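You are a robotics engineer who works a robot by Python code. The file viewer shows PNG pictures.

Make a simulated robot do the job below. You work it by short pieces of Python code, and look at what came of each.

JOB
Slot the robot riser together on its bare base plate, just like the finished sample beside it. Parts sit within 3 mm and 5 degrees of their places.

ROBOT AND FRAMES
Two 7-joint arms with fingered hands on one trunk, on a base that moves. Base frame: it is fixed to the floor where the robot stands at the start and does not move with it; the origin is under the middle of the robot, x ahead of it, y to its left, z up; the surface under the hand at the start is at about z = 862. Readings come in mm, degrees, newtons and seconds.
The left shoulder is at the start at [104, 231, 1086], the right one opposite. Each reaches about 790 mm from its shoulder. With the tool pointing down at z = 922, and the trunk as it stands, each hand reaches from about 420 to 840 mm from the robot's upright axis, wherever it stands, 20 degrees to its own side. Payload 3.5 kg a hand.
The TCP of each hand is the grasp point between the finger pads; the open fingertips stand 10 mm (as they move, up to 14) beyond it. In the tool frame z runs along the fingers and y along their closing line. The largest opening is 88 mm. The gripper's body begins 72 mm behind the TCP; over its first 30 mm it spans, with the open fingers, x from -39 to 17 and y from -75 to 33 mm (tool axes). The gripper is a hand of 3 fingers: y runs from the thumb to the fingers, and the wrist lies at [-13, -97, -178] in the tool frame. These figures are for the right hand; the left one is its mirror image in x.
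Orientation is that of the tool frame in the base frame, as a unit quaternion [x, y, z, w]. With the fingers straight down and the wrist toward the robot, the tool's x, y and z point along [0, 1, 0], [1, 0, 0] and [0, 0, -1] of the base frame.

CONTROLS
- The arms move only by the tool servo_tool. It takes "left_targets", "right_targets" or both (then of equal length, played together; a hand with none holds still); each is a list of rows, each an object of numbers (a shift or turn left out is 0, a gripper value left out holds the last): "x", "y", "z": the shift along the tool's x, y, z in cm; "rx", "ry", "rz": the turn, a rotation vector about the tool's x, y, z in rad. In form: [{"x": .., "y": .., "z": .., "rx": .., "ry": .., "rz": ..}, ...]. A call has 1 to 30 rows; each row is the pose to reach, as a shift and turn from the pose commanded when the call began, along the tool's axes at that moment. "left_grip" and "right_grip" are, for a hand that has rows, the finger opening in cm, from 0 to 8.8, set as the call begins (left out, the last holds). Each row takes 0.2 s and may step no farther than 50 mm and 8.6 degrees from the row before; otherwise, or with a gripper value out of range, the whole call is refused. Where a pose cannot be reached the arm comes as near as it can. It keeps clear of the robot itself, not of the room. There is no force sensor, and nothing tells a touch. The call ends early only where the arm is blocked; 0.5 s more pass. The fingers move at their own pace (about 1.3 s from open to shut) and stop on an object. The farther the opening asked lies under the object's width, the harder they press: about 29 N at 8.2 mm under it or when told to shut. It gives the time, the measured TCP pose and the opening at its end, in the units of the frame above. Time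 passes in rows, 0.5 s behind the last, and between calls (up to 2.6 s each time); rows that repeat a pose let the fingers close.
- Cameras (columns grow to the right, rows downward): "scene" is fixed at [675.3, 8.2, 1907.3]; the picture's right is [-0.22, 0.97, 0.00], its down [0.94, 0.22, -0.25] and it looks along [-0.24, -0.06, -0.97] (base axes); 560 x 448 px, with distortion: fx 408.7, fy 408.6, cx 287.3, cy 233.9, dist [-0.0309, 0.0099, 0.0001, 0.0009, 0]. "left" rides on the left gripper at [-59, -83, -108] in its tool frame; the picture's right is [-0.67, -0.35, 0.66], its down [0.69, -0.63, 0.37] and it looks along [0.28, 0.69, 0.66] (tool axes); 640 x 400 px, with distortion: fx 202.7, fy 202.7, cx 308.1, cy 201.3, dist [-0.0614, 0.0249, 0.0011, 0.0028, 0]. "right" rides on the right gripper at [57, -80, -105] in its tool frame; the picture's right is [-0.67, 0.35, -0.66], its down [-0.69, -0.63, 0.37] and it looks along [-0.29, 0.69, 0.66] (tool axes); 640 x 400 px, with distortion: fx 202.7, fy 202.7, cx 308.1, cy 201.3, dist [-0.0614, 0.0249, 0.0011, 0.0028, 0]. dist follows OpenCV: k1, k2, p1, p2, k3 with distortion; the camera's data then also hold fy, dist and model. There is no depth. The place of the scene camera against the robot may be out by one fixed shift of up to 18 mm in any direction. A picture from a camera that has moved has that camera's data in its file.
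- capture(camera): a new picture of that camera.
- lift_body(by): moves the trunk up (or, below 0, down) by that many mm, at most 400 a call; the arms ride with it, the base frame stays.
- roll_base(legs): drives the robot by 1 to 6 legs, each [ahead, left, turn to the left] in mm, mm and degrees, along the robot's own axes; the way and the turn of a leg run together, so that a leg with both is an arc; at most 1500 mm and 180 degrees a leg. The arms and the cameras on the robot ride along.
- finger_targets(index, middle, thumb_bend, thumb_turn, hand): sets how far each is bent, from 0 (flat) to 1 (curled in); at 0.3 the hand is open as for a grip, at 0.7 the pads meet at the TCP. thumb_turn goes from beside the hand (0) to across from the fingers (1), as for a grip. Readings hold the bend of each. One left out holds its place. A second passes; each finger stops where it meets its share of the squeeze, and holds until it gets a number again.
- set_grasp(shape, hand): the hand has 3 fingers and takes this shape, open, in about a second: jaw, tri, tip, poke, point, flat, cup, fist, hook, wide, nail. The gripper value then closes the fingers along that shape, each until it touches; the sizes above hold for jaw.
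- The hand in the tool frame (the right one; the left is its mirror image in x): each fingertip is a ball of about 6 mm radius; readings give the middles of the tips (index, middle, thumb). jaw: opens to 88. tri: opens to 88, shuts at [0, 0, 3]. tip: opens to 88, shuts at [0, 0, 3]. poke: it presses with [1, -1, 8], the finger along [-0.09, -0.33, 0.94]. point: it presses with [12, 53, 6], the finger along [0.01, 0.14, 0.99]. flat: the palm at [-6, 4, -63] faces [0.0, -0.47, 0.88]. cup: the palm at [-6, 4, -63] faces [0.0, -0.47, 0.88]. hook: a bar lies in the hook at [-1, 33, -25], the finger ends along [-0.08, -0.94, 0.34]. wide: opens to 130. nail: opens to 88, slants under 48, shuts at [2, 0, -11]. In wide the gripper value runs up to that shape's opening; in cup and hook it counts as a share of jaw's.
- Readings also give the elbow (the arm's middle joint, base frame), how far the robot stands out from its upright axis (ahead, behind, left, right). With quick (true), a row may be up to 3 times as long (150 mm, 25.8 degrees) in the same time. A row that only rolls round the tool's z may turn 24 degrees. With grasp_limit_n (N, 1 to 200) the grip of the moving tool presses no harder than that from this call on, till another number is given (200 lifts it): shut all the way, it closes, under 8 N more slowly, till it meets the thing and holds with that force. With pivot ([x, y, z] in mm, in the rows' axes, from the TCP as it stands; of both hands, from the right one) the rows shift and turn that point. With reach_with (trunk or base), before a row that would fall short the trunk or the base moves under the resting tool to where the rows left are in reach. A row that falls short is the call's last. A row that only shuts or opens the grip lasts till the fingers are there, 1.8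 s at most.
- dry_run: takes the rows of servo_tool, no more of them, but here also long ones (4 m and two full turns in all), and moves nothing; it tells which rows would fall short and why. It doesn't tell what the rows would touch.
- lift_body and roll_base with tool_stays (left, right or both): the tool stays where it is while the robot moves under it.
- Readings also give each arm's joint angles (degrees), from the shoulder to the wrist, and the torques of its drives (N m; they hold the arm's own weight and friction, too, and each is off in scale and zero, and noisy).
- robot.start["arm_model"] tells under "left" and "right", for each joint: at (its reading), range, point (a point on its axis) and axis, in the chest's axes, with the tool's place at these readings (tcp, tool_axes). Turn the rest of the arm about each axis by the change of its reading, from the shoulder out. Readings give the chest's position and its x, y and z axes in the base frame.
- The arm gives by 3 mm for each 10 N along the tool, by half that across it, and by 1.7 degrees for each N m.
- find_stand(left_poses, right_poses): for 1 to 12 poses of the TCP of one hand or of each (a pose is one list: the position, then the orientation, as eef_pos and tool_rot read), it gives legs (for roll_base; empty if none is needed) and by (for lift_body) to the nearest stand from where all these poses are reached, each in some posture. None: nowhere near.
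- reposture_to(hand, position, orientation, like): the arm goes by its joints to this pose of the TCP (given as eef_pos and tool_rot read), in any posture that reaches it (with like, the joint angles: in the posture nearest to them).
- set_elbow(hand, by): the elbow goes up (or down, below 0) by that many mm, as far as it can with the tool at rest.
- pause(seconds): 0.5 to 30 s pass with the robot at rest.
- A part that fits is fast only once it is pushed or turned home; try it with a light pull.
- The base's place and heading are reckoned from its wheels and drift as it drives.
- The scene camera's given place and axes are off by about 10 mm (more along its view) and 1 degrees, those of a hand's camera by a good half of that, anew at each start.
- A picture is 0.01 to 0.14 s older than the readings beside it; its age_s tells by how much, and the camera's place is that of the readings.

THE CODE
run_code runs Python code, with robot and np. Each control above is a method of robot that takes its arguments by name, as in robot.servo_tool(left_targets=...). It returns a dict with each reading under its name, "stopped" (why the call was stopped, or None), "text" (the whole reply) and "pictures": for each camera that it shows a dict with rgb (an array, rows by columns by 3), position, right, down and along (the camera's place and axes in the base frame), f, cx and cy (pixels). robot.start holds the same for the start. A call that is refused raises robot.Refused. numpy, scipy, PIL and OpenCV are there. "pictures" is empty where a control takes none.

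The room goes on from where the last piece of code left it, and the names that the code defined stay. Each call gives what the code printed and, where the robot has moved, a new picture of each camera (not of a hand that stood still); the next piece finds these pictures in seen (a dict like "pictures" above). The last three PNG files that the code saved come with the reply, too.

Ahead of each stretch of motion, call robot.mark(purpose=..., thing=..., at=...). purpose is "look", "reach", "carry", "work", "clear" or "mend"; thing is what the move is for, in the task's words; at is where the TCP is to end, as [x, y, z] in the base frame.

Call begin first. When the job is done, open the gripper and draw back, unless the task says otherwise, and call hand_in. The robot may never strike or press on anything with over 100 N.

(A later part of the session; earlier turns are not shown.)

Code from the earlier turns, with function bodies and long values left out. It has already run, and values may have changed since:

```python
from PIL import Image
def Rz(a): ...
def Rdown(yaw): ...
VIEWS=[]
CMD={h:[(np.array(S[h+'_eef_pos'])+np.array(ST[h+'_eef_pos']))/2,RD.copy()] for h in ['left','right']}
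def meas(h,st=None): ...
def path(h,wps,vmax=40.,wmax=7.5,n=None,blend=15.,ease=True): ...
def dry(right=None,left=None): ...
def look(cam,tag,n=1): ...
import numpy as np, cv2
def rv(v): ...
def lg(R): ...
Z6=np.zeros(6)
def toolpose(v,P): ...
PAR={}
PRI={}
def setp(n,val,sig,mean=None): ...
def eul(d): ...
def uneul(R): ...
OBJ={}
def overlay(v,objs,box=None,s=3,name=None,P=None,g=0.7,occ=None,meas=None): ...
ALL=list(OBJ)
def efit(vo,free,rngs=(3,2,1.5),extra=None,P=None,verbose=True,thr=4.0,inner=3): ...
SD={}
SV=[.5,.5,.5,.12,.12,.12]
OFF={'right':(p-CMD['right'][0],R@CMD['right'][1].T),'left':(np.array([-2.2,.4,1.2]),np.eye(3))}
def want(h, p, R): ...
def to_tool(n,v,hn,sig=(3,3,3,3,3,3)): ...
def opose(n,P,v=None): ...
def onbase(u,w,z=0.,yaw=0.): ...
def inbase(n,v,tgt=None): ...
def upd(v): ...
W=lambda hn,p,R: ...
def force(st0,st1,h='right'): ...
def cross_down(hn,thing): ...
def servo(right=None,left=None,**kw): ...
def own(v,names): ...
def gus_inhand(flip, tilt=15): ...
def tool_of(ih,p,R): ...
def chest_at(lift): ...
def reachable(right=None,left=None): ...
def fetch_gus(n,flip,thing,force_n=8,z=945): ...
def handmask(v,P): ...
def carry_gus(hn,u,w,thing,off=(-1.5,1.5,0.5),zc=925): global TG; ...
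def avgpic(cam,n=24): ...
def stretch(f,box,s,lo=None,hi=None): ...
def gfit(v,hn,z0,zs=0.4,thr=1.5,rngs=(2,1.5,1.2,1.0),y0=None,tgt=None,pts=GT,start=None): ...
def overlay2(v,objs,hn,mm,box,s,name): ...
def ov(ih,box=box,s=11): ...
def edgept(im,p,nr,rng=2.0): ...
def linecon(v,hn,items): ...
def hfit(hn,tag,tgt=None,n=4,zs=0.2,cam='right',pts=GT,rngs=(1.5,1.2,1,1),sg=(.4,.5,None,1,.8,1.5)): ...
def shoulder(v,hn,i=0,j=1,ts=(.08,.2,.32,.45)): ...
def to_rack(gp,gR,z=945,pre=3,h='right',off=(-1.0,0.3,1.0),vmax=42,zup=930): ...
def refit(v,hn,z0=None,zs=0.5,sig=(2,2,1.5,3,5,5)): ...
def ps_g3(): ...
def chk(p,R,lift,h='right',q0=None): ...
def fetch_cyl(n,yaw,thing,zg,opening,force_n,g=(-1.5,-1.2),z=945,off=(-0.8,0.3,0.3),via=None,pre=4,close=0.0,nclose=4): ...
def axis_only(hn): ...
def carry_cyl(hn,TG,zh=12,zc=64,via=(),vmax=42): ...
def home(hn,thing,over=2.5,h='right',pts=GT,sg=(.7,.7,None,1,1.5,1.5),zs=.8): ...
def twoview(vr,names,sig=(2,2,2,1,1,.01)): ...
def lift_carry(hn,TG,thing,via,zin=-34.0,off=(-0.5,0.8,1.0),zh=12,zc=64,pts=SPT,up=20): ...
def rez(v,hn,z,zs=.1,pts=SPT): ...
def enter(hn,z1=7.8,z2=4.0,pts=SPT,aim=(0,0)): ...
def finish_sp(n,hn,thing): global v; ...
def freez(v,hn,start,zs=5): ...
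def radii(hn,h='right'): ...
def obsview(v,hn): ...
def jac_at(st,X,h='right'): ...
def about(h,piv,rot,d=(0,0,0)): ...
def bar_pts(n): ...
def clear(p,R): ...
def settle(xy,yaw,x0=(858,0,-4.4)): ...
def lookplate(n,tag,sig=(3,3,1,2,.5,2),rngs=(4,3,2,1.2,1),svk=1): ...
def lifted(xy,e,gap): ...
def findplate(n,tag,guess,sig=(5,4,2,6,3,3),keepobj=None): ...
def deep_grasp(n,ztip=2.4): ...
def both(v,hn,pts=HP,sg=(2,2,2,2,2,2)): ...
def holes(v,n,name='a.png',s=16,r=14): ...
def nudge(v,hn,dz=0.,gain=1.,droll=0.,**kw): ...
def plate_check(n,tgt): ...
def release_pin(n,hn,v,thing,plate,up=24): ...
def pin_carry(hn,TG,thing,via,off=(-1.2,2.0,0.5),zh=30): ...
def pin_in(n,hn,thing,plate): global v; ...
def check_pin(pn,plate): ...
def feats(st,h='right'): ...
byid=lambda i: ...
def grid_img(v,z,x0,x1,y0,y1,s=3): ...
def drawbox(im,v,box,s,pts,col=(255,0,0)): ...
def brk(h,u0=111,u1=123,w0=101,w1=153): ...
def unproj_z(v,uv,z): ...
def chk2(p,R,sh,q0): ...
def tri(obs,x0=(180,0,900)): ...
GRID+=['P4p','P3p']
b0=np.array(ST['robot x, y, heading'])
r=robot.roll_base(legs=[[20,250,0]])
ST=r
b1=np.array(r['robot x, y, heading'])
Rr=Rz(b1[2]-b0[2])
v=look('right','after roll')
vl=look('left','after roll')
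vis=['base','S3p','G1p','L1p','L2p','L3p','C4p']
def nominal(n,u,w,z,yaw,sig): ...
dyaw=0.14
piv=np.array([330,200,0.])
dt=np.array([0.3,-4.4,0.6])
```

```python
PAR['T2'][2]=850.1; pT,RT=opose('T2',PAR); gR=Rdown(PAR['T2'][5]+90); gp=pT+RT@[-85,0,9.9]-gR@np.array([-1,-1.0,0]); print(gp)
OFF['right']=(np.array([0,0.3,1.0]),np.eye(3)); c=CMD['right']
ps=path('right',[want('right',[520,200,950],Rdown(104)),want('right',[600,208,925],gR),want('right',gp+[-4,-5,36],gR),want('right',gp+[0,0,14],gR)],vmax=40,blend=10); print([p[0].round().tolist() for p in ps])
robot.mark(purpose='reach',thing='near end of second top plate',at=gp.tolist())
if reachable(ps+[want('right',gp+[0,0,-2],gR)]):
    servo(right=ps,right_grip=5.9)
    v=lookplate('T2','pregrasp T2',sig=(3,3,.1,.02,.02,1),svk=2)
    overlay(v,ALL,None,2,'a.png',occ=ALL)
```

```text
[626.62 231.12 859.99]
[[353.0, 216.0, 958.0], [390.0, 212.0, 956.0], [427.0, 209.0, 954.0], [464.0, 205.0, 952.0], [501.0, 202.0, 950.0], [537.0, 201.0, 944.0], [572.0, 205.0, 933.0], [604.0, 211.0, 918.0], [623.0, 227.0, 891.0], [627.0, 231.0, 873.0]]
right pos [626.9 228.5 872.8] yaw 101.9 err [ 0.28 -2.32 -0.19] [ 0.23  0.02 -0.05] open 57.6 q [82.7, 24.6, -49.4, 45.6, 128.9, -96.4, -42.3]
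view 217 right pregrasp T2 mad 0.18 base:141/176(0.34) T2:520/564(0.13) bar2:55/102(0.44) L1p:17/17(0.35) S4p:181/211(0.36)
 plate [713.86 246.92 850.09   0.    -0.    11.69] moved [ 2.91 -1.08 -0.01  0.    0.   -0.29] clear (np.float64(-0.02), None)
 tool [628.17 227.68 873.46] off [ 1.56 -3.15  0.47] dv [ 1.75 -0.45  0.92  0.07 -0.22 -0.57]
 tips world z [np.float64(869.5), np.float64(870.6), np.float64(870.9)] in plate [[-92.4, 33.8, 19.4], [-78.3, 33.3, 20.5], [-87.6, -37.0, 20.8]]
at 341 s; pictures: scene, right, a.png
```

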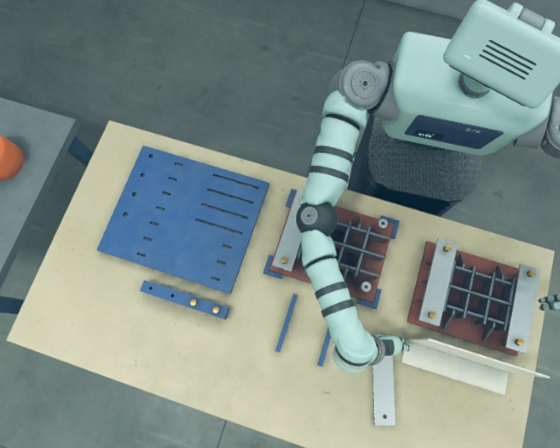

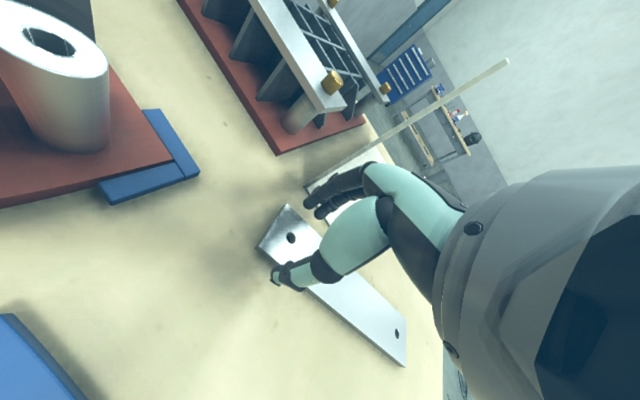

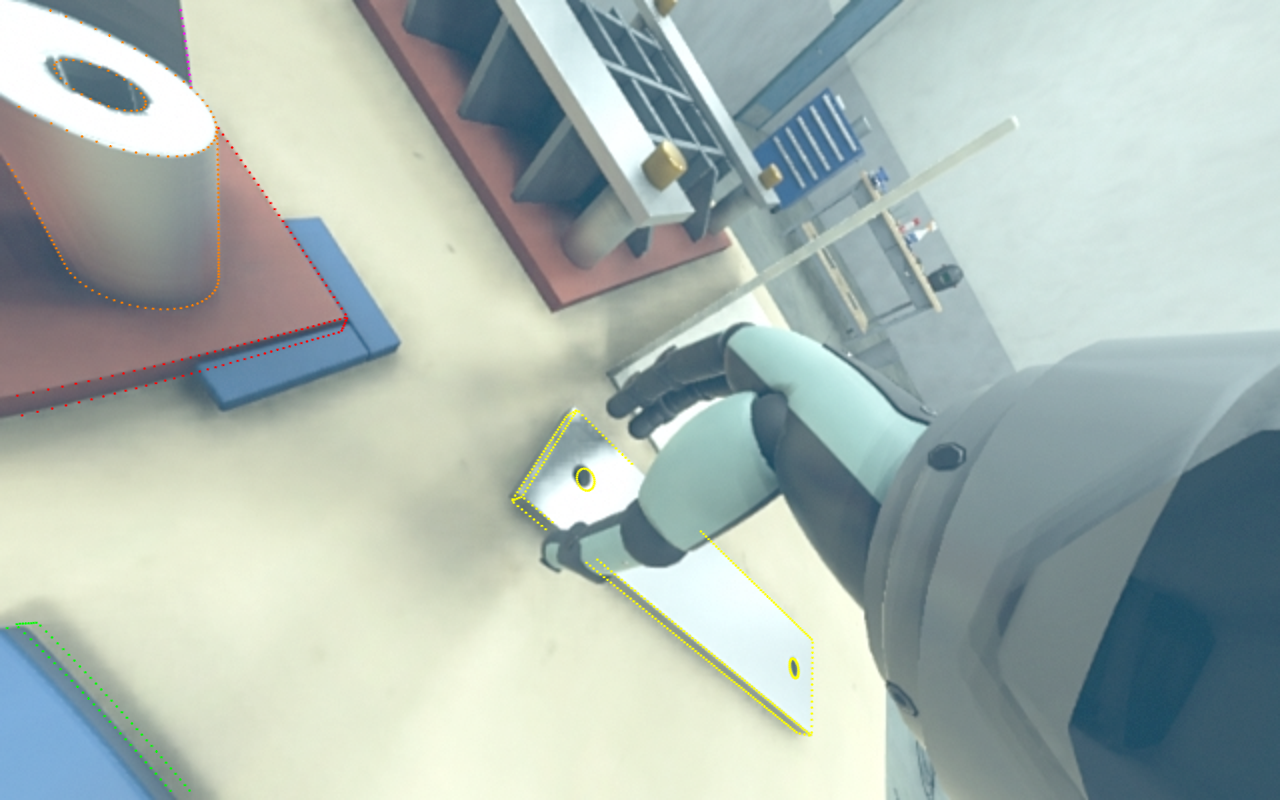

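```python
T2n=np.r_[710.95,248.0,850.1,0,0,11.98]
for start in (0,1):
    setp('T2',T2n+[start*1.5,0,0,0,0,0],[1,1,.1,.02,.02,.3]); setp('v%d'%v['id'],Z6,np.array(SV)*2)
    efit([(v,['base','S4p','L1p','T2'],ALL)],['v%d'%v['id']],rngs=(3,2,1.5),verbose=0)
    efit([(v,['base','S4p','L1p','T2','bar2'],ALL)],['v%d'%v['id'],'T2'],rngs=(2,1.2,1),verbose=2); upd(v); print(PAR['T2'],PAR['v%d'%v['id']],toolpose(v,PAR)[0],OFF['right'][0],lg(OFF['right'][1]))
overlay(v,ALL,(0,60,420,400),3,'a.png',occ=ALL)
```

```text
view 217 right pregrasp T2 mad 0.17 base:143/175(0.28) S4p:183/211(0.39) L1p:18/18(0.76) T2:543/568(0.13) bar2:92/93(0.08)
[710.48 248.5  850.16   0.    -0.01  12.18] [0.95 1.05 0.62 0.18 0.05 0.09] [627.37 229.18 873.16] [ 0.75 -1.64  0.17] [0.41 0.03 0.  ]
view 217 right pregrasp T2 mad 0.17 base:141/177(0.26) S4p:179/210(0.44) L1p:18/18(0.18) T2:520/564(0.13) bar2:31/98(0.58)
[713.26 248.38 850.08   0.     0.01  12.06] [ 1.3   0.46  0.92  0.11 -0.2  -0.2 ] [627.72 228.59 873.45] [ 1.1  -2.23  0.47] [ 0.33 -0.22 -0.28]
at 341 s; pictures: a.png
```

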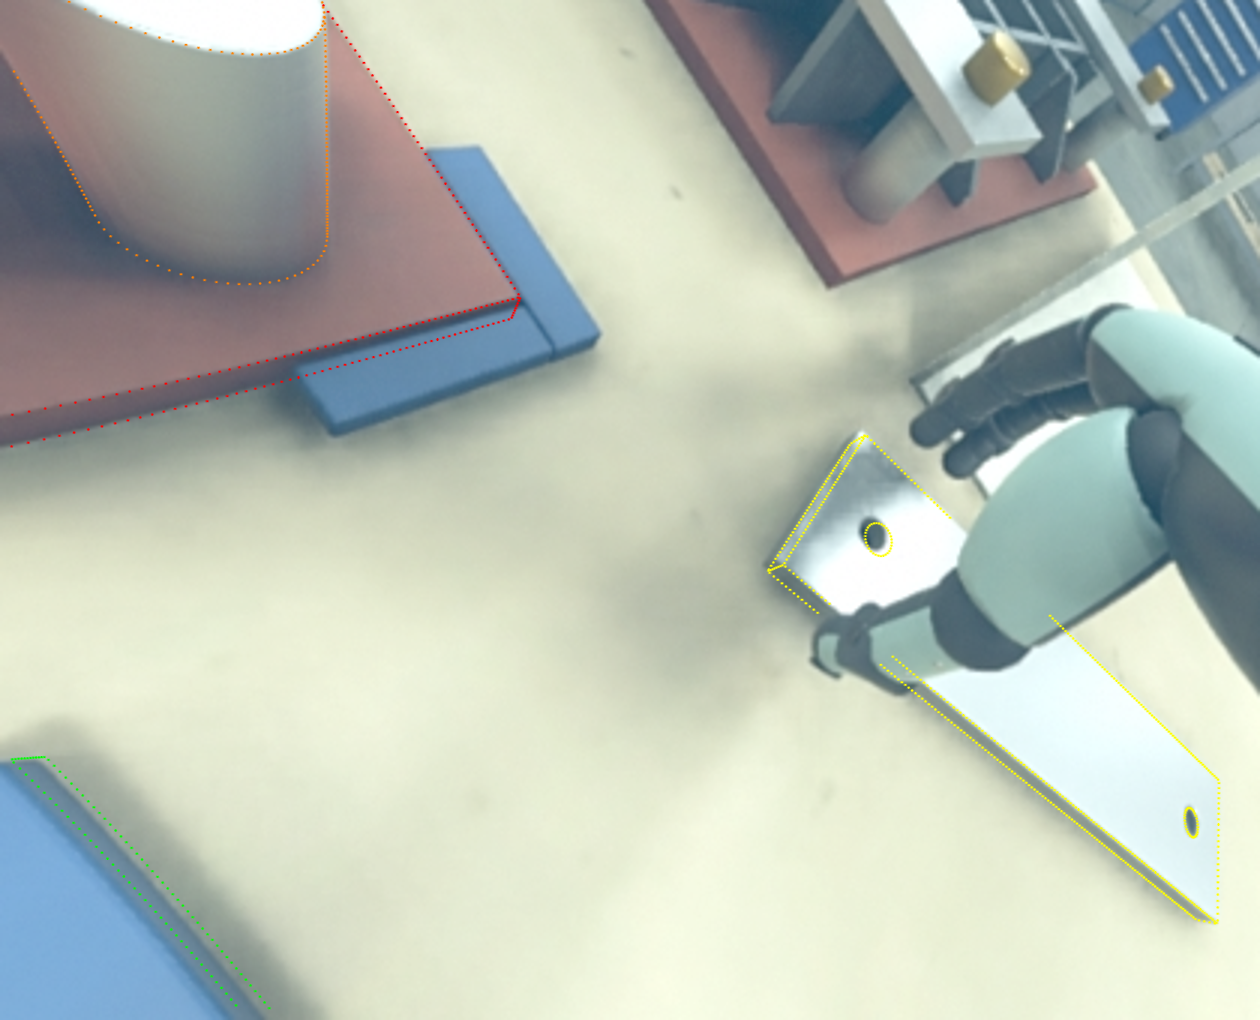

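```python
setp('T2',np.r_[710.48,248.5,850.16,0,0,12.18],[1,1,.1,.02,.02,.3]); PAR['v%d'%v['id']]=np.array([0.95,1.05,0.62,0.18,0.05,0.09]); upd(v); print(OFF['right'][0])
pT,RT=opose('T2',PAR); gR=Rdown(PAR['T2'][5]+90)@rv([0.4,0.8,0]); gp=pT+RT@[-86,0,0]-gR@np.array([-1,-0.8,0]); gp[2]=858.2; st0=dict(ST)
servo(right=[want('right',gp+[0,0,6],gR),want('right',gp,gR)]); print(force(st0,ST)[0])
def look2(n,tag,sig,objs=('base','S4p','L1p','bar2'),rngs=(3,2,1.2,1),show=True):
    v=look('right',tag); v['fim']=avgpic('right',6)[1]; v['objs']=list(ALL); old=PAR[n].copy(); vn='v%d'%v['id']; setp(vn,np.array([.6,.6,.7,.18,0,0]),np.array(SV)*2)
    efit([(v,list(objs),ALL)],[vn],rngs=(4,3,2,1.2),verbose=0)
    setp(n,PAR[n],sig); efit([(v,list(objs)+[n],ALL)],[vn,n],rngs=rngs,verbose=2); upd(v); p,R=toolpose(v,PAR); pT,RT=opose(n,PAR)
    print(' plate',PAR[n],'moved',PAR[n]-old); print(' tool',p,'off',OFF['right'][0],'dv',PAR[vn])
    print(' tips world z',[round((p+R@np.array(t))[2],1) for t in ST['right_fingertips']],'in plate',[(RT.T@(p+R@np.array(t)-pT)).round(1).tolist() for t in ST['right_fingertips']])
    if show: overlay(v,ALL,(0,60,420,400),3,'a.png',occ=ALL)
    return v
v=look2('T2','at T2',(.3,.3,.05,.02,.02,.1),show=False)
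servo(right=[CMD['right']]*5,right_grip=0.0,grasp_limit_n=12); print(force(st0,ST)[0],ST['right_fingertips'],ST['right_bend'])
v=look2('T2','pinched T2',(1,2,.1,.5,.1,1))
```

```text
[ 0.76 -1.64  0.17]
right pos [625.7 230.1 859.7] yaw 101.9 err [ 1.19 -2.47  1.67] [ 0.32 -0.05 -0.24] open 57.1 q [82.5, 23.0, -49.8, 43.2, 128.2, -96.4, -43.1]
[-0.35 -0.14 -4.3 ]
view 218 right at T2 mad 0.14 base:148/182(0.11) S4p:123/165(0.29) L1p:8/9(0.65) bar2:4/53(0.40) T2:561/590(0.13)
 plate [710.97 248.41 850.16  -0.     0.    12.13] moved [ 0.49 -0.09  0.   -0.    0.   -0.05]
 tool [626.01 231.33 860.95] off [ 1.5  -1.24  2.92] dv [0.83 1.11 0.63 0.04 0.26 0.06]
 tips world z [np.float64(856.7), np.float64(857.4), np.float64(858.8)] in plate [[-91.4, 36.3, 6.5], [-77.3, 35.9, 7.3], [-86.4, -34.4, 8.7]]
right pos [625.9 230.6 859.3] yaw 101.8 err [ 1.39 -1.97  1.27] [ 0.32 -0.05 -0.35] open 45.0 q [82.5, 23.0, -49.8, 43.1, 128.1, -96.3, -43.1]
[-0.63 -1.79 -2.97] [[6.3, 27.3, 2.8], [-9.6, 27.4, 2.8], [-0.1, -29.9, 3.2]] [0.51, 0.5, 0.49, 1.0]
view 219 right pinched T2 mad 0.15 base:145/181(0.13) S4p:120/158(0.35) L1p:8/8(0.27) T2:568/589(0.14)
 plate [711.22 248.09 850.18  -0.09  -0.04  11.78] moved [ 0.25 -0.32  0.01 -0.09 -0.04 -0.35]
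 tool [626.49 231.4  860.61] off [ 1.97 -1.17  2.58] dv [ 1.02  0.75  0.63  0.04  0.26 -0.04]
 tips world z [np.float64(857.7), np.float64(857.4), np.float64(857.6)] in plate [[-92.7, 28.2, 7.6], [-76.8, 28.3, 7.4], [-86.3, -29.0, 7.5]]
at 344 s; pictures: scene, right, a.png
```

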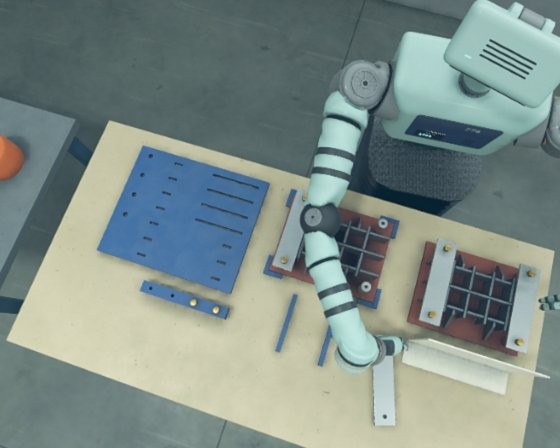

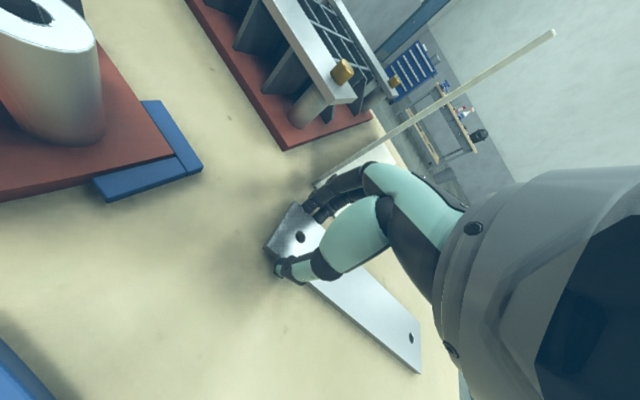

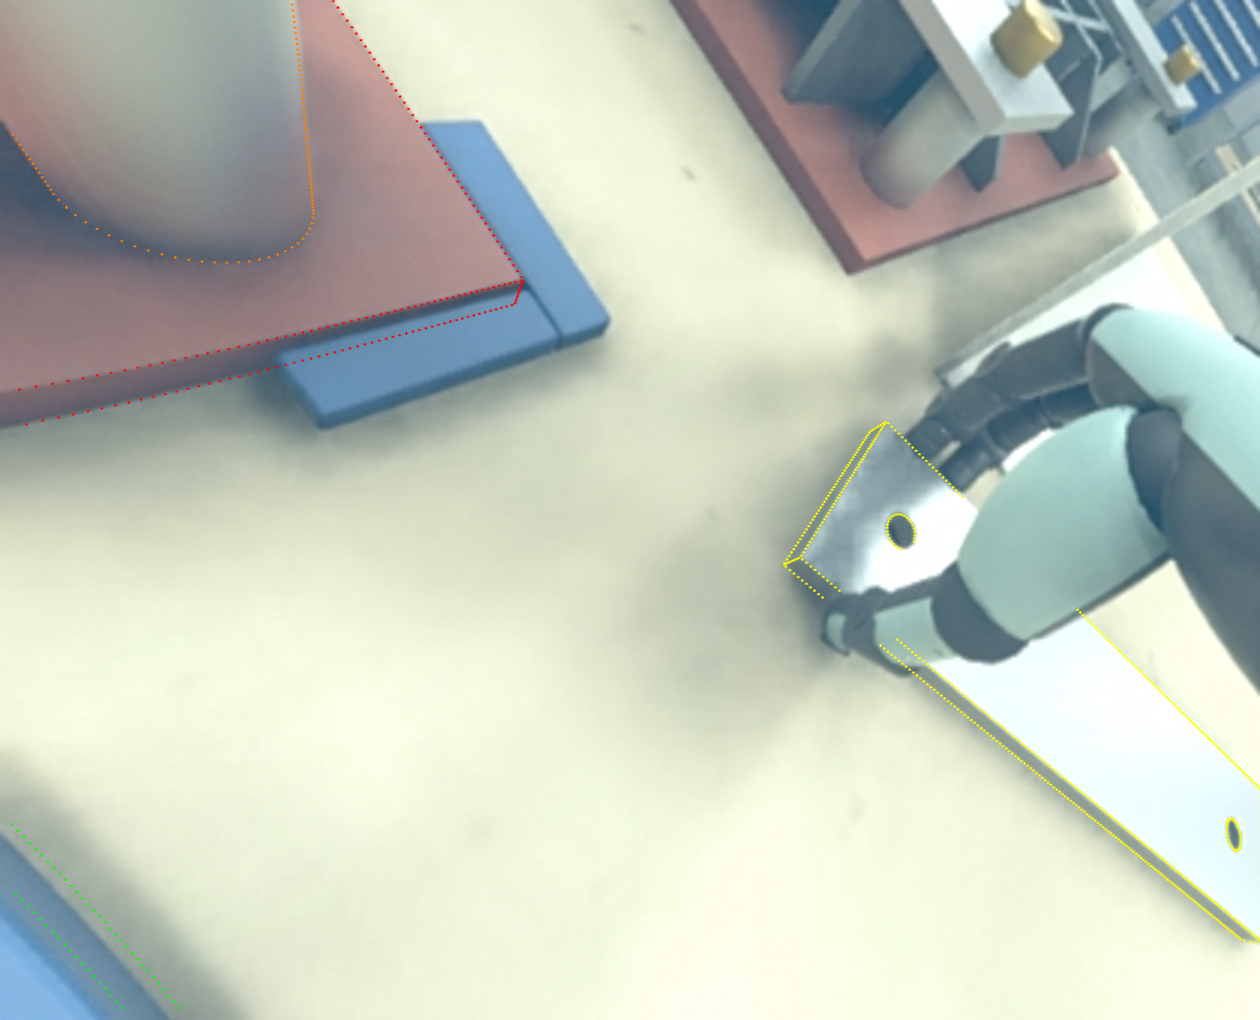

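```python
hn='hT2'; PAR['T2'][3:5]=0; to_tool('T2',v,hn); ALL.remove('T2'); IH0=PAR[hn].copy(); print(IH0)
Ef=onbase(95.5,144.5,0)[0][:2]; yf=14.3; ax=np.array([np.cos(np.radians(yf)),np.sin(np.radians(yf))])
def plate_at(E,yaw,h=0.):
    R=eul([0,np.degrees(np.arcsin(h/210)),yaw]); return np.r_[E,850.16+h]+R@[105,0,0],R
pT,RT=opose('T2',PAR); E0=(pT+RT@[-105,0,0])[:2]; E1=Ef+33*ax; y0=PAR['T2'][5]; print(E0,E1,Ef)
OFF['right']=(OFF['right'][0]-[0.3,0,0.5],OFF['right'][1])
ps=[W(hn,*plate_at(E0+(E1-E0)*t,y0+(yf-y0)*t)) for t in(.08,.26,.48,.7,.9,1)]; print([p[0].round(1).tolist() for p in ps],CMD['right'][0])
robot.mark(purpose='carry',thing='slide second top plate to the base plate corner, to raise its middle for a full grip',at=ps[-1][0].tolist())
if reachable(ps):
    servo(right=ps); print(force(st0,ST)[0],ST['right_fingertips'],ST['right_bend'])
    ALL.append('T2'); p,R=plate_at(E1,yf); setp('T2',np.r_[p,uneul(R)],[3,3,.1,.5,.1,2])
    v=look2('T2','dragged T2',(3,3,.1,.5,.1,2),objs=('base','S4p','L1p','L2p'),rngs=(4,3,2,1.2,1))
```

```text
[ -0.97 -86.52  -8.97   0.44  -0.98 -90.05]
[608.43 226.65] [550.61 204.35] [518.63 196.2 ]
[[620.2, 230.8, 858.5], [609.7, 227.0, 858.5], [597.0, 222.2, 858.5], [584.2, 217.5, 858.5], [572.6, 213.2, 858.5], [566.8, 211.1, 858.5]] [624.51 232.57 858.03]
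right pos [568.2 210.7 859.8] yaw 104.3 err [ 1.43 -0.36  1.29] [ 0.39 -0.37 -0.44] open 44.3 q [73.8, 34.6, -50.2, 71.2, 126.5, -93.2, -33.1]
[-3.74 -1.12 -4.12] [[5.1, 26.3, 3.6], [-9.8, 28.1, 3.3], [-1.7, -30.4, 2.7]] [0.51, 0.51, 0.49, 1.0]
view 220 right dragged T2 mad 0.18 base:232/326(0.28) S4p:300/340(0.25) L1p:260/312(0.21) L2p:38/38(0.15) T2:551/584(0.13)
 plate [653.48 232.92 850.27   0.2   -0.26  14.68] moved [ 1.12  2.64  0.11  0.2  -0.26  0.38]
 tool [568.79 212.1  860.29] off [2.02 1.04 1.78] dv [ 0.83  1.32  0.09  0.23 -0.08 -0.25]
 tips world z [np.float64(856.5), np.float64(856.8), np.float64(857.8)] in plate [[-92.0, 27.7, 6.6], [-77.1, 29.3, 6.7], [-85.8, -29.1, 8.0]]
at 345 s; pictures: scene, right, a.png
```

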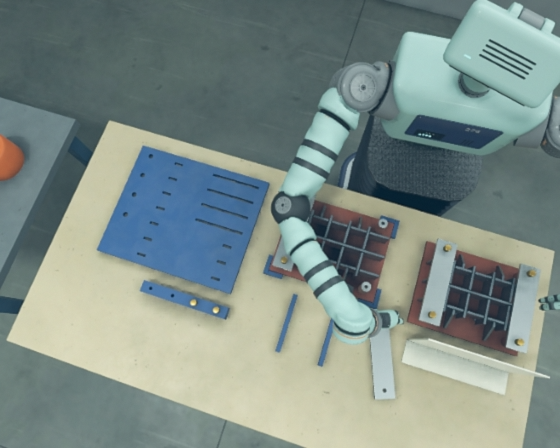

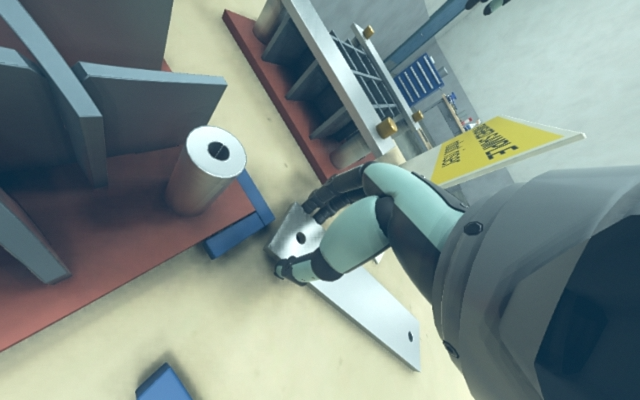

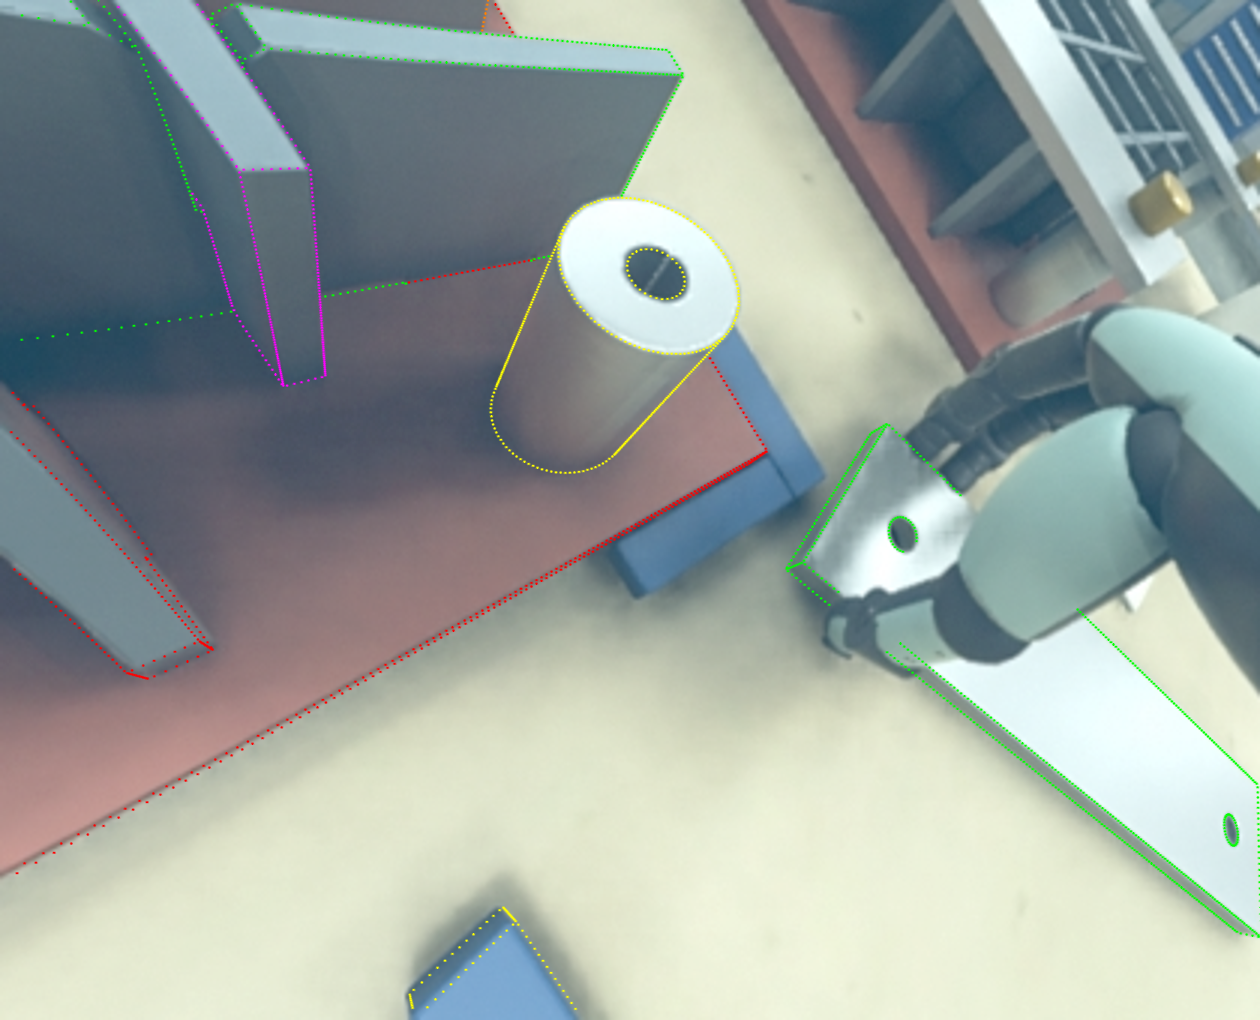

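```python
PAR['T2'][2:5]=[850.16,0,0]; to_tool('T2',v,hn); ALL.remove('T2'); print(PAR[hn],PAR[hn]-IH0)
pT,RT=opose('T2',PAR); E0=(pT+RT@[-105,0,0])[:2]; yf=PAR['T2'][5]+0.3; Ef=onbase(95.5,145.0,0)[0][:2]; print(E0,Ef,np.linalg.norm(E0-Ef))
OFF['right']=(np.array([1.8,0.8,-0.8]),OFF['right'][1])
ps=[W(hn,*plate_at(E0+(Ef-E0)*t,yf,h)) for t,h in((0,2.5),(.05,8),(.25,13),(.55,14.5),(.85,14),(1,12.5),(1,9.5))]; print([p[0].round(1).tolist() for p in ps],CMD['right'][0])
if reachable(ps):
    servo(right=ps); print(force(st0,ST)[0],ST['right_fingertips'],ST['right_bend'],ST['right_opening'])
    ALL.append('T2'); p,R=plate_at(Ef,yf,10.5); setp('T2',np.r_[p,uneul(R)],[3,3,.1,.5,.1,2])
    v=look2('T2','T2 on corner',(3,3,2,2,1,2),objs=('base','S4p','L1p','L2p','C4p','G3p'),rngs=(4,3,2,1.2,1))
```

```text
[ -0.22 -87.26  -9.74   0.37  -0.26 -89.33] [ 0.75 -0.74 -0.77 -0.07  0.71  0.73]
[551.91 206.32] [518.68 196.7 ] 34.59737880162157
[[567.1, 211.4, 863.4], [565.7, 211.0, 868.4], [559.2, 209.1, 873.0], [549.3, 206.3, 874.3], [539.3, 203.4, 873.9], [534.3, 201.9, 872.5], [534.2, 201.9, 869.8]] [566.77 211.06 858.51]
right pos [536.5 200.4 868.6] yaw 104.6 err [ 2.34 -1.48 -1.17] [ 0.37 -0.08 -0.39] open 8.4 q [72.1, 39.0, -50.6, 80.1, 129.4, -94.3, -27.1]
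[-0.53 -0.85 -0.49] [[5.1, 8.6, 2.7], [-9.2, 11.6, 3.3], [0.4, -9.7, 2.9]] [0.67, 0.66, 0.67, 1.0] 8.4
view 221 right T2 on corner mad 0.29 base:207/212(0.21) S4p:233/308(0.37) L1p:358/438(0.17) L2p:266/277(0.20) C4p:395/482(0.35) G3p:208/299(0.62) T2:271/517(0.44)
 plate [620.05 221.27 854.53  -2.89   0.    14.33] moved [ 0.07 -2.52 -0.88 -2.89 -2.86 -0.65]
 tool [536.54 202.14 869.68] off [ 2.38  0.26 -0.09] dv [ 0.61  1.19  0.6   0.12 -0.13 -0.16]
 tips world z [np.float64(867.2), np.float64(865.8), np.float64(866.9)] in plate [[-90.9, 10.0, 13.2], [-76.7, 13.1, 11.9], [-86.2, -8.2, 11.9]]
at 347 s; pictures: scene, right, a.png
```

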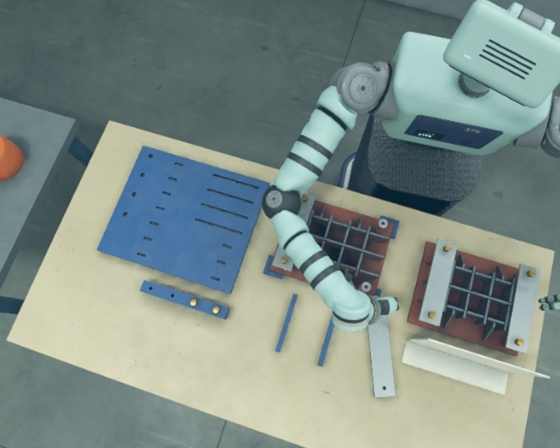

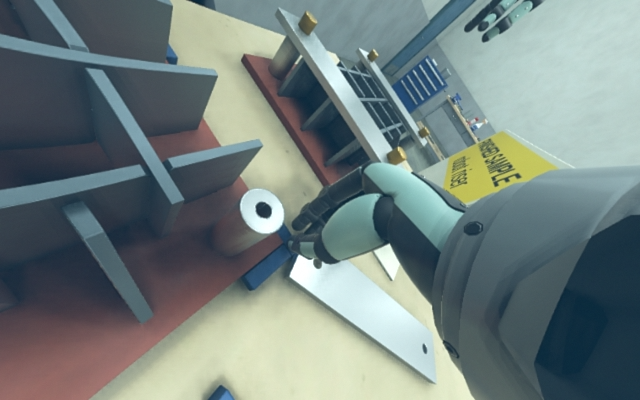

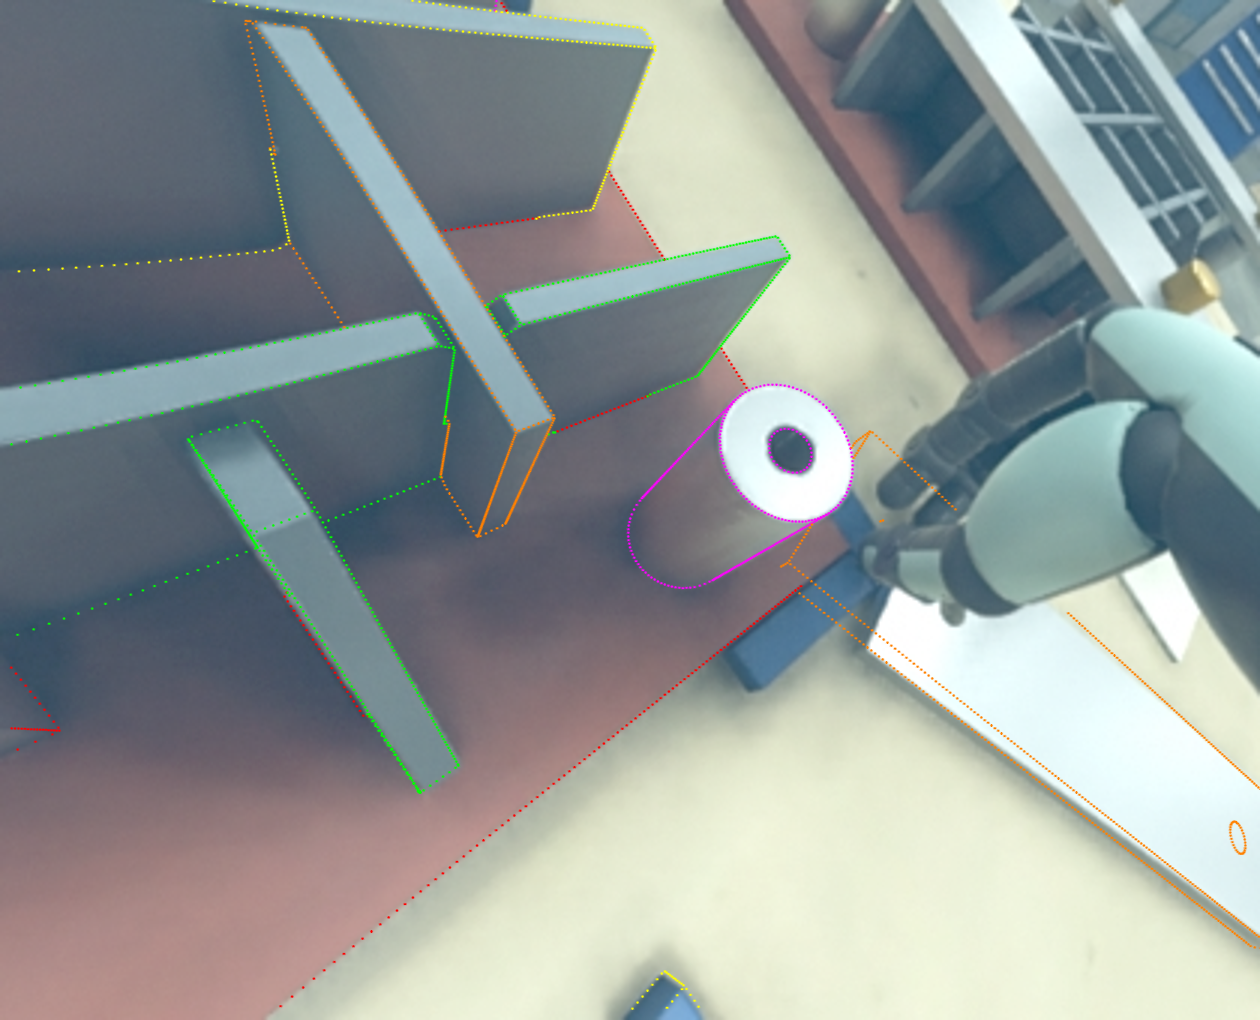

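```python
import inspect
v=findplate('T2','T2 flat again',[649,232,850.16,0,0,14.7],sig=(5,4,0.3,0.5,0.3,3))
from PIL import Image
s=robot.capture(camera='scene')['pictures']['scene']
Image.fromarray(s['rgb']).resize((1120,896),Image.LANCZOS).save('b.png')
Image.fromarray(v['fim'].astype(np.uint8) if v['fim'].ndim==3 else v['fim'].astype(np.uint8)).resize((1280,800),Image.LANCZOS).save('c.png')
```

```text
coarse T2 [-0.34 -1.79  0.15  0.36 -0.03  1.28] score 0.563 (was 0.449)
view 222 right T2 flat again mad 0.21 base:235/238(0.20) bar2:24/26(0.42) L1p:361/438(0.15) L3p:34/35(0.16) C4p:386/482(0.34) C3p:20/31(0.27) L2p:265/277(0.22) G3p:208/299(0.65) S4p:242/308(0.37) T2:489/503(0.09)
 plate [649.44 230.71 849.84   0.04  -0.64  15.78] moved [29.39  9.44 -4.69  2.93 -0.64  1.45] clear (np.float64(-1.44), None)
 tool [536.46 202.2  869.63] off [ 2.31  0.32 -0.14] dv [ 0.54  1.24  0.56  0.08 -0.14 -0.1 ]
 tips world z [np.float64(867.2), np.float64(865.7), np.float64(866.8)] in plate [[-121.3, 12.0, 18.7], [-107.0, 14.7, 17.1], [-117.0, -6.4, 18.3]]
at 347 s; pictures: a.png, b.png, c.png
```

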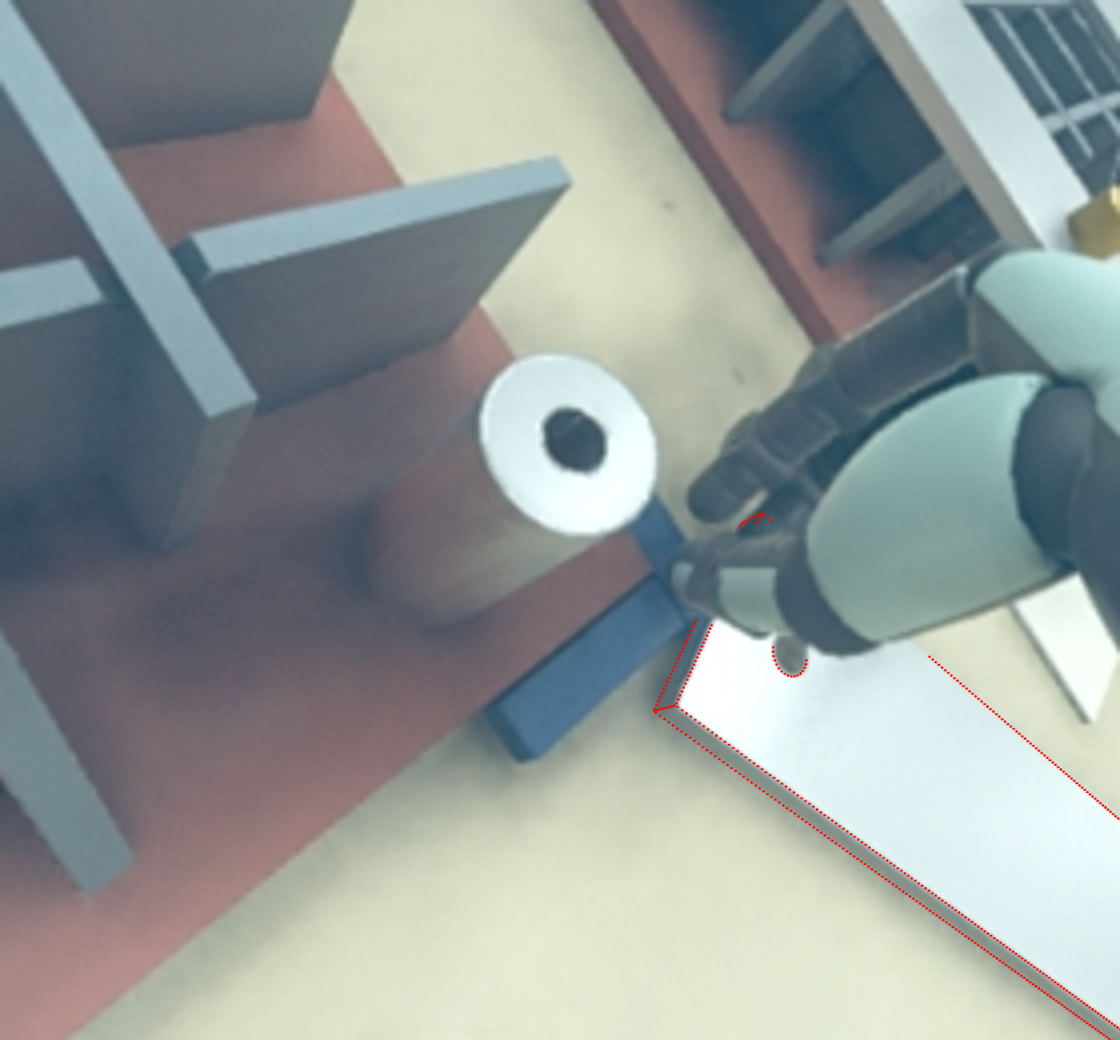

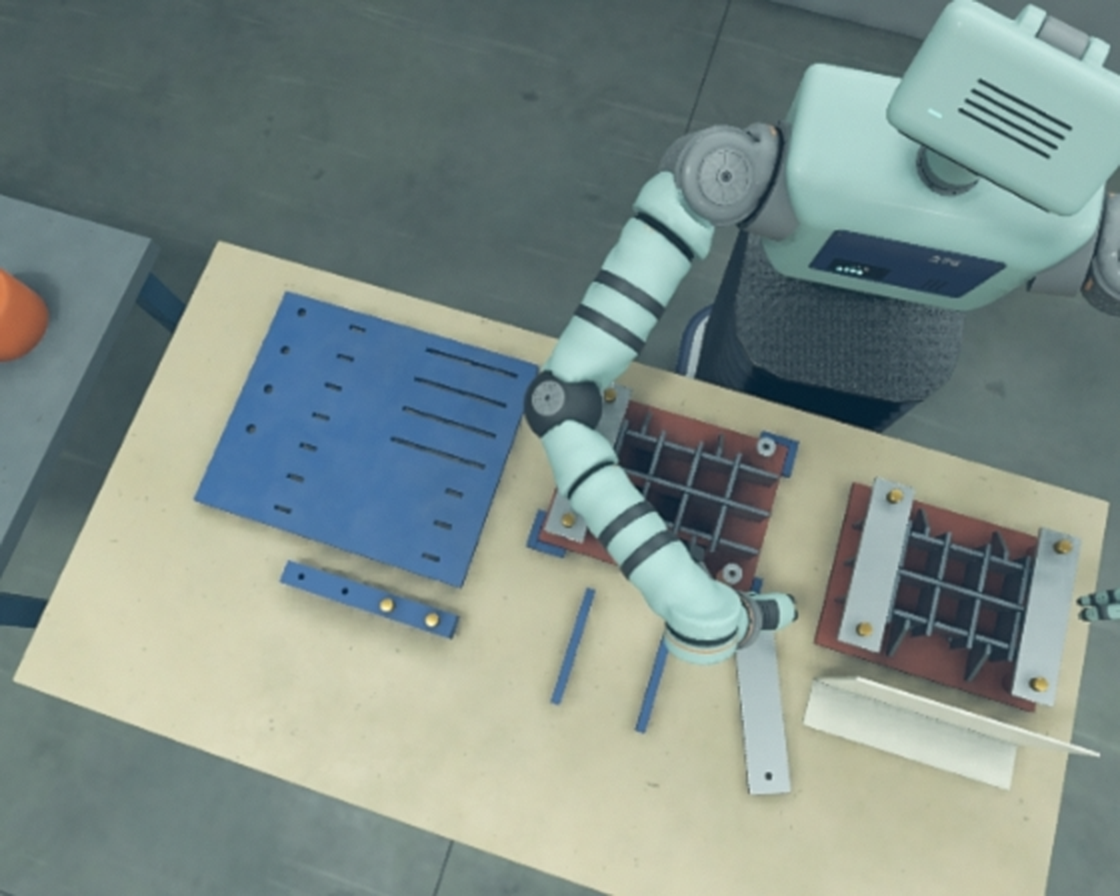

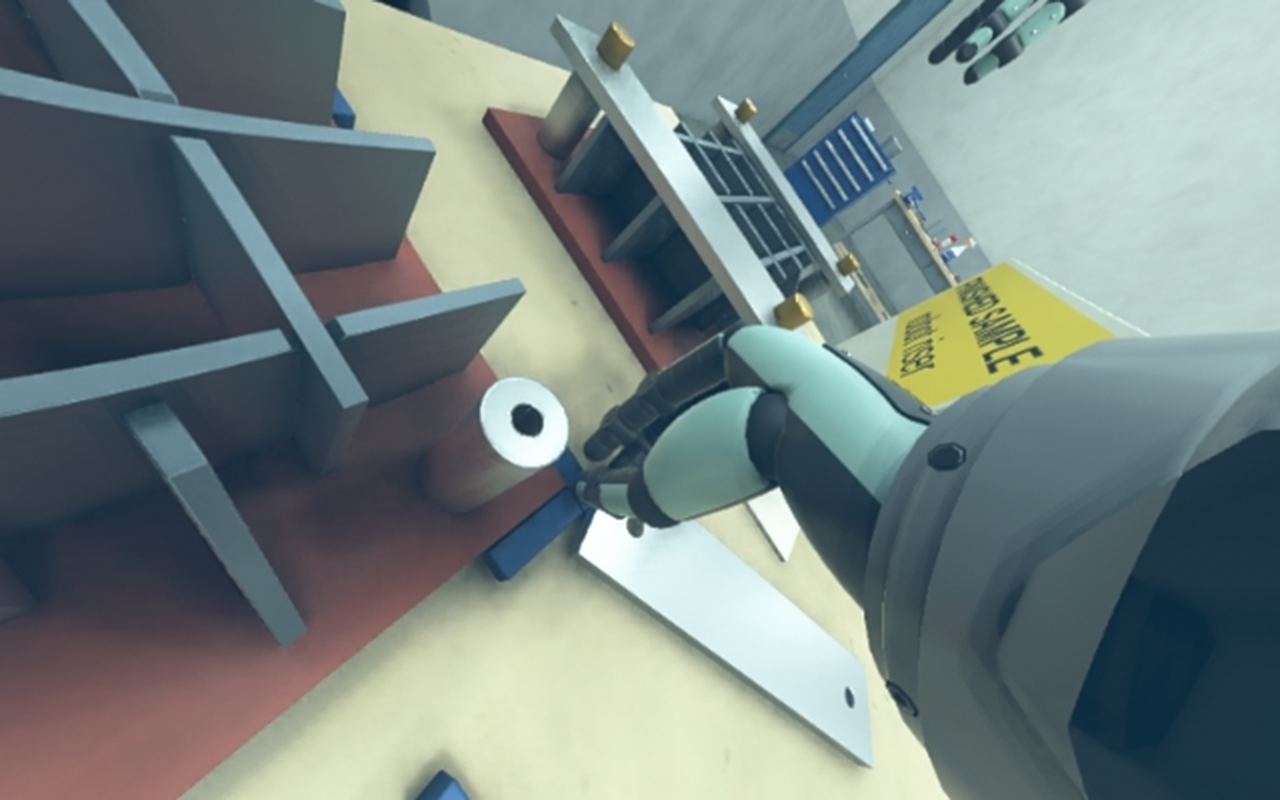

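```python
for i in [161,162,163,164,165,166,167,171,172,173,179,180,181,182,183,217,218,219,220,221]:
    w=VIEWS[i]; s=w['st']; p,R=toolpose(w,PAR)
    print(i,w['tag'],s['clock'],'p',p.round(1),'cmd',w['cmd'][0].round(1),'op',s['right_opening'],s['right_bend'],s['right_fingertips'],'z',[round(float((p+R@np.array(t))[2]),1) for t in s['right_fingertips']])
def crop(w,box,k):
    im=w.get('fim'); 
    if im is None: im=w['pic']['rgb']
    im=np.clip(np.asarray(im,float),0,255).astype(np.uint8)
    return Image.fromarray(im).crop(box).resize(((box[2]-box[0])*k,(box[3]-box[1])*k),Image.BICUBIC)
ims=[crop(VIEWS[i],(230,170,400,320),4) for i in (218,219,220,164,165,166)]
Wd,H=ims[0].size; o=Image.new('RGB',(Wd*3,H*2))
for k,im in enumerate(ims): o.paste(im,((k%3)*Wd,(k//3)*H))
o.save('a.png')
```

```text
161 at T1 263.5 p [746.9 -86.8 860.5] cmd [747.4 -88.3 857.2] op 57.9 [0.43, 0.43, 0.45, 0.99] [[5.1, 35.5, 3.7], [-9.6, 35.7, 2.6], [0.2, -35.8, 1.7]] z [856.8, 857.9, 858.7]
162 at T1 264.2 p [745.9 -88.6 860.9] cmd [746.8 -89.5 856.1] op 57.9 [0.43, 0.43, 0.45, 0.98] [[5.2, 36.3, 4.2], [-8.6, 35.8, 4.0], [1.8, -35.0, 2.2]] z [857.7, 857.5, 857.9]
163 at T1 264.9 p [746.2 -87.8 860.3] cmd [747.1 -89.5 856.3] op 61.0 [0.43, 0.43, 0.42, 1.0] [[5.2, 36.3, 4.2], [-9.5, 34.4, 2.8], [-0.5, -37.5, 2.9]] z [856.4, 857.4, 857.2]
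164 grasped T1 266.2 p [747.1 -87.1 860.3] cmd [747.1 -89.5 856.3] op 41.9 [0.51, 0.51, 0.51, 1.0] [[5.2, 26.1, 2.6], [-10.0, 26.7, 3.4], [-1.4, -30.2, 2.8]] z [858.0, 856.8, 857.4]
165 T1 lifted 268.1 p [745.  -89.5 878.8] cmd [747.1 -89.5 876.3] op 40.9 [0.52, 0.51, 0.52, 1.0] [[3.8, 25.7, 2.9], [-10.0, 26.7, 3.4], [-1.4, -30.2, 2.8]] z [876.0, 875.2, 876.0]
166 T1 lifted 2 269.1 p [744.9 -89.5 878.6] cmd [747.1 -89.5 876.3] op 40.9 [0.52, 0.51, 0.52, 1.0] [[3.8, 25.7, 2.9], [-10.0, 26.7, 3.4], [-1.4, -30.2, 2.8]] z [875.8, 875.0, 875.8]
167 T1 hover 273.6 p [402.7 -48.3 926.4] cmd [403.9 -49.2 926.2] op 30.3 [0.57, 0.56, 0.56, 1.0] [[5.0, 20.1, 2.8], [-8.9, 21.3, 2.8], [0.5, -22.5, 1.9]] z [923.8, 923.8, 924.3]
171 at T1 again 278.7 p [721.8 -90.2 863.5] cmd [722.5 -90.2 861.2] op 60.0 [0.42, 0.42, 0.44, 0.99] [[5.0, 37.2, 2.6], [-8.9, 37.0, 2.7], [0.8, -37.3, 2.9]] z [856.9, 856.8, 864.6]
172 grasped T1 again 280.4 p [722.8 -89.9 862.9] cmd [722.5 -90.2 861.2] op 42.0 [0.49, 0.49, 0.55, 1.0] [[5.4, 28.9, 3.3], [-8.4, 29.9, 3.2], [0.1, -28.1, 3.3]] z [856.6, 856.5, 862.6]
173 T1 on ramp 282.5 p [694.6 -64.4 873.6] cmd [695.1 -62.3 865.1] op 32.4 [0.56, 0.55, 0.56, 1.0] [[5.3, 21.0, 2.6], [-10.5, 22.5, 2.6], [0.0, -22.1, 1.9]] z [873.7, 872.6, 869.3]
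179 deep at T1 288.6 p [699.  -77.5 863.5] cmd [699.7 -76.9 862.8] op 62.9 [0.42, 0.41, 0.41, 0.99] [[5.1, 37.2, 3.9], [-9.5, 37.9, 2.3], [0.2, -39.3, 1.5]] z [859.6, 859.8, 862.7]
180 deep grasp T1 290.1 p [699.5 -76.7 862.5] cmd [699.7 -76.4 862.1] op 42.0 [0.51, 0.5, 0.52, 1.0] [[5.4, 27.0, 3.2], [-9.0, 27.6, 3.5], [0.1, -28.5, 2.5]] z [859.7, 858.0, 860.1]
181 T1 lifted deep 291.9 p [702.5 -69.7 877.7] cmd [703.7 -70.4 878.1] op 40.1 [0.51, 0.5, 0.55, 1.0] [[5.4, 27.0, 3.2], [-9.0, 27.6, 3.5], [-0.1, -28.9, 2.8]] z [874.6, 874.0, 875.0]
182 T1 mid 294.0 p [648.6 -57.  922. ] cmd [650. -58. 922.] op 39.9 [0.51, 0.5, 0.55, 0.99] [[5.4, 27.0, 3.2], [-8.5, 27.4, 3.0], [0.7, -29.6, 2.5]] z [919.0, 919.0, 919.3]
183 T1 hover 297.8 p [404.3 -48.5 924.2] cmd [405.2 -49.7 923.7] op 40.2 [0.51, 0.5, 0.55, 1.0] [[5.4, 27.0, 3.2], [-9.3, 28.1, 3.4], [0.4, -29.1, 2.6]] z [921.0, 920.9, 921.6]
217 pregrasp T2 341.5 p [627.4 229.2 873.2] cmd [626.6 230.8 873. ] op 57.6 [0.43, 0.43, 0.46, 1.0] [[4.8, 35.2, 4.1], [-9.3, 34.8, 3.1], [-0.4, -35.5, 2.4]] z [869.3, 870.3, 870.5]
218 at T2 342.2 p [626.  231.3 861. ] cmd [624.5 232.6 858. ] op 57.1 [0.43, 0.44, 0.46, 1.0] [[4.8, 35.2, 4.1], [-9.3, 34.8, 3.1], [-0.4, -35.5, 2.4]] z [856.7, 857.4, 858.8]
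219 pinched T2 343.7 p [626.5 231.4 860.6] cmd [624.5 232.6 858. ] op 45.0 [0.51, 0.5, 0.49, 1.0] [[6.3, 27.3, 2.8], [-9.6, 27.4, 2.8], [-0.1, -29.9, 3.2]] z [857.7, 857.4, 857.6]
220 dragged T2 345.3 p [568.8 212.1 860.3] cmd [566.8 211.1 858.5] op 44.3 [0.51, 0.51, 0.49, 1.0] [[5.1, 26.3, 3.6], [-9.8, 28.1, 3.3], [-1.7, -30.4, 2.7]] z [856.5, 856.8, 857.8]
221 T2 on corner 347.1 p [536.5 202.1 869.7] cmd [534.2 201.9 869.8] op 8.4 [0.67, 0.66, 0.67, 1.0] [[5.1, 8.6, 2.7], [-9.2, 11.6, 3.3], [0.4, -9.7, 2.9]] z [867.2, 865.8, 866.9]
at 347 s; pictures: none, as the robot has not moved
```

View a.png

```text
The path a.png is not an absolute path, it should start with `/`. Maybe you meant /a.png?
```

```python
o.save('b.png')
ims=[crop(VIEWS[i],(250,200,360,300),9) for i in (220,180)]
Wd,H=ims[0].size; o2=Image.new('RGB',(Wd*2,H))
for k,im in enumerate(ims): o2.paste(im,(k*Wd,0))
o2.save('c.png')
```

```text
at 347 s; pictures: c.png
```

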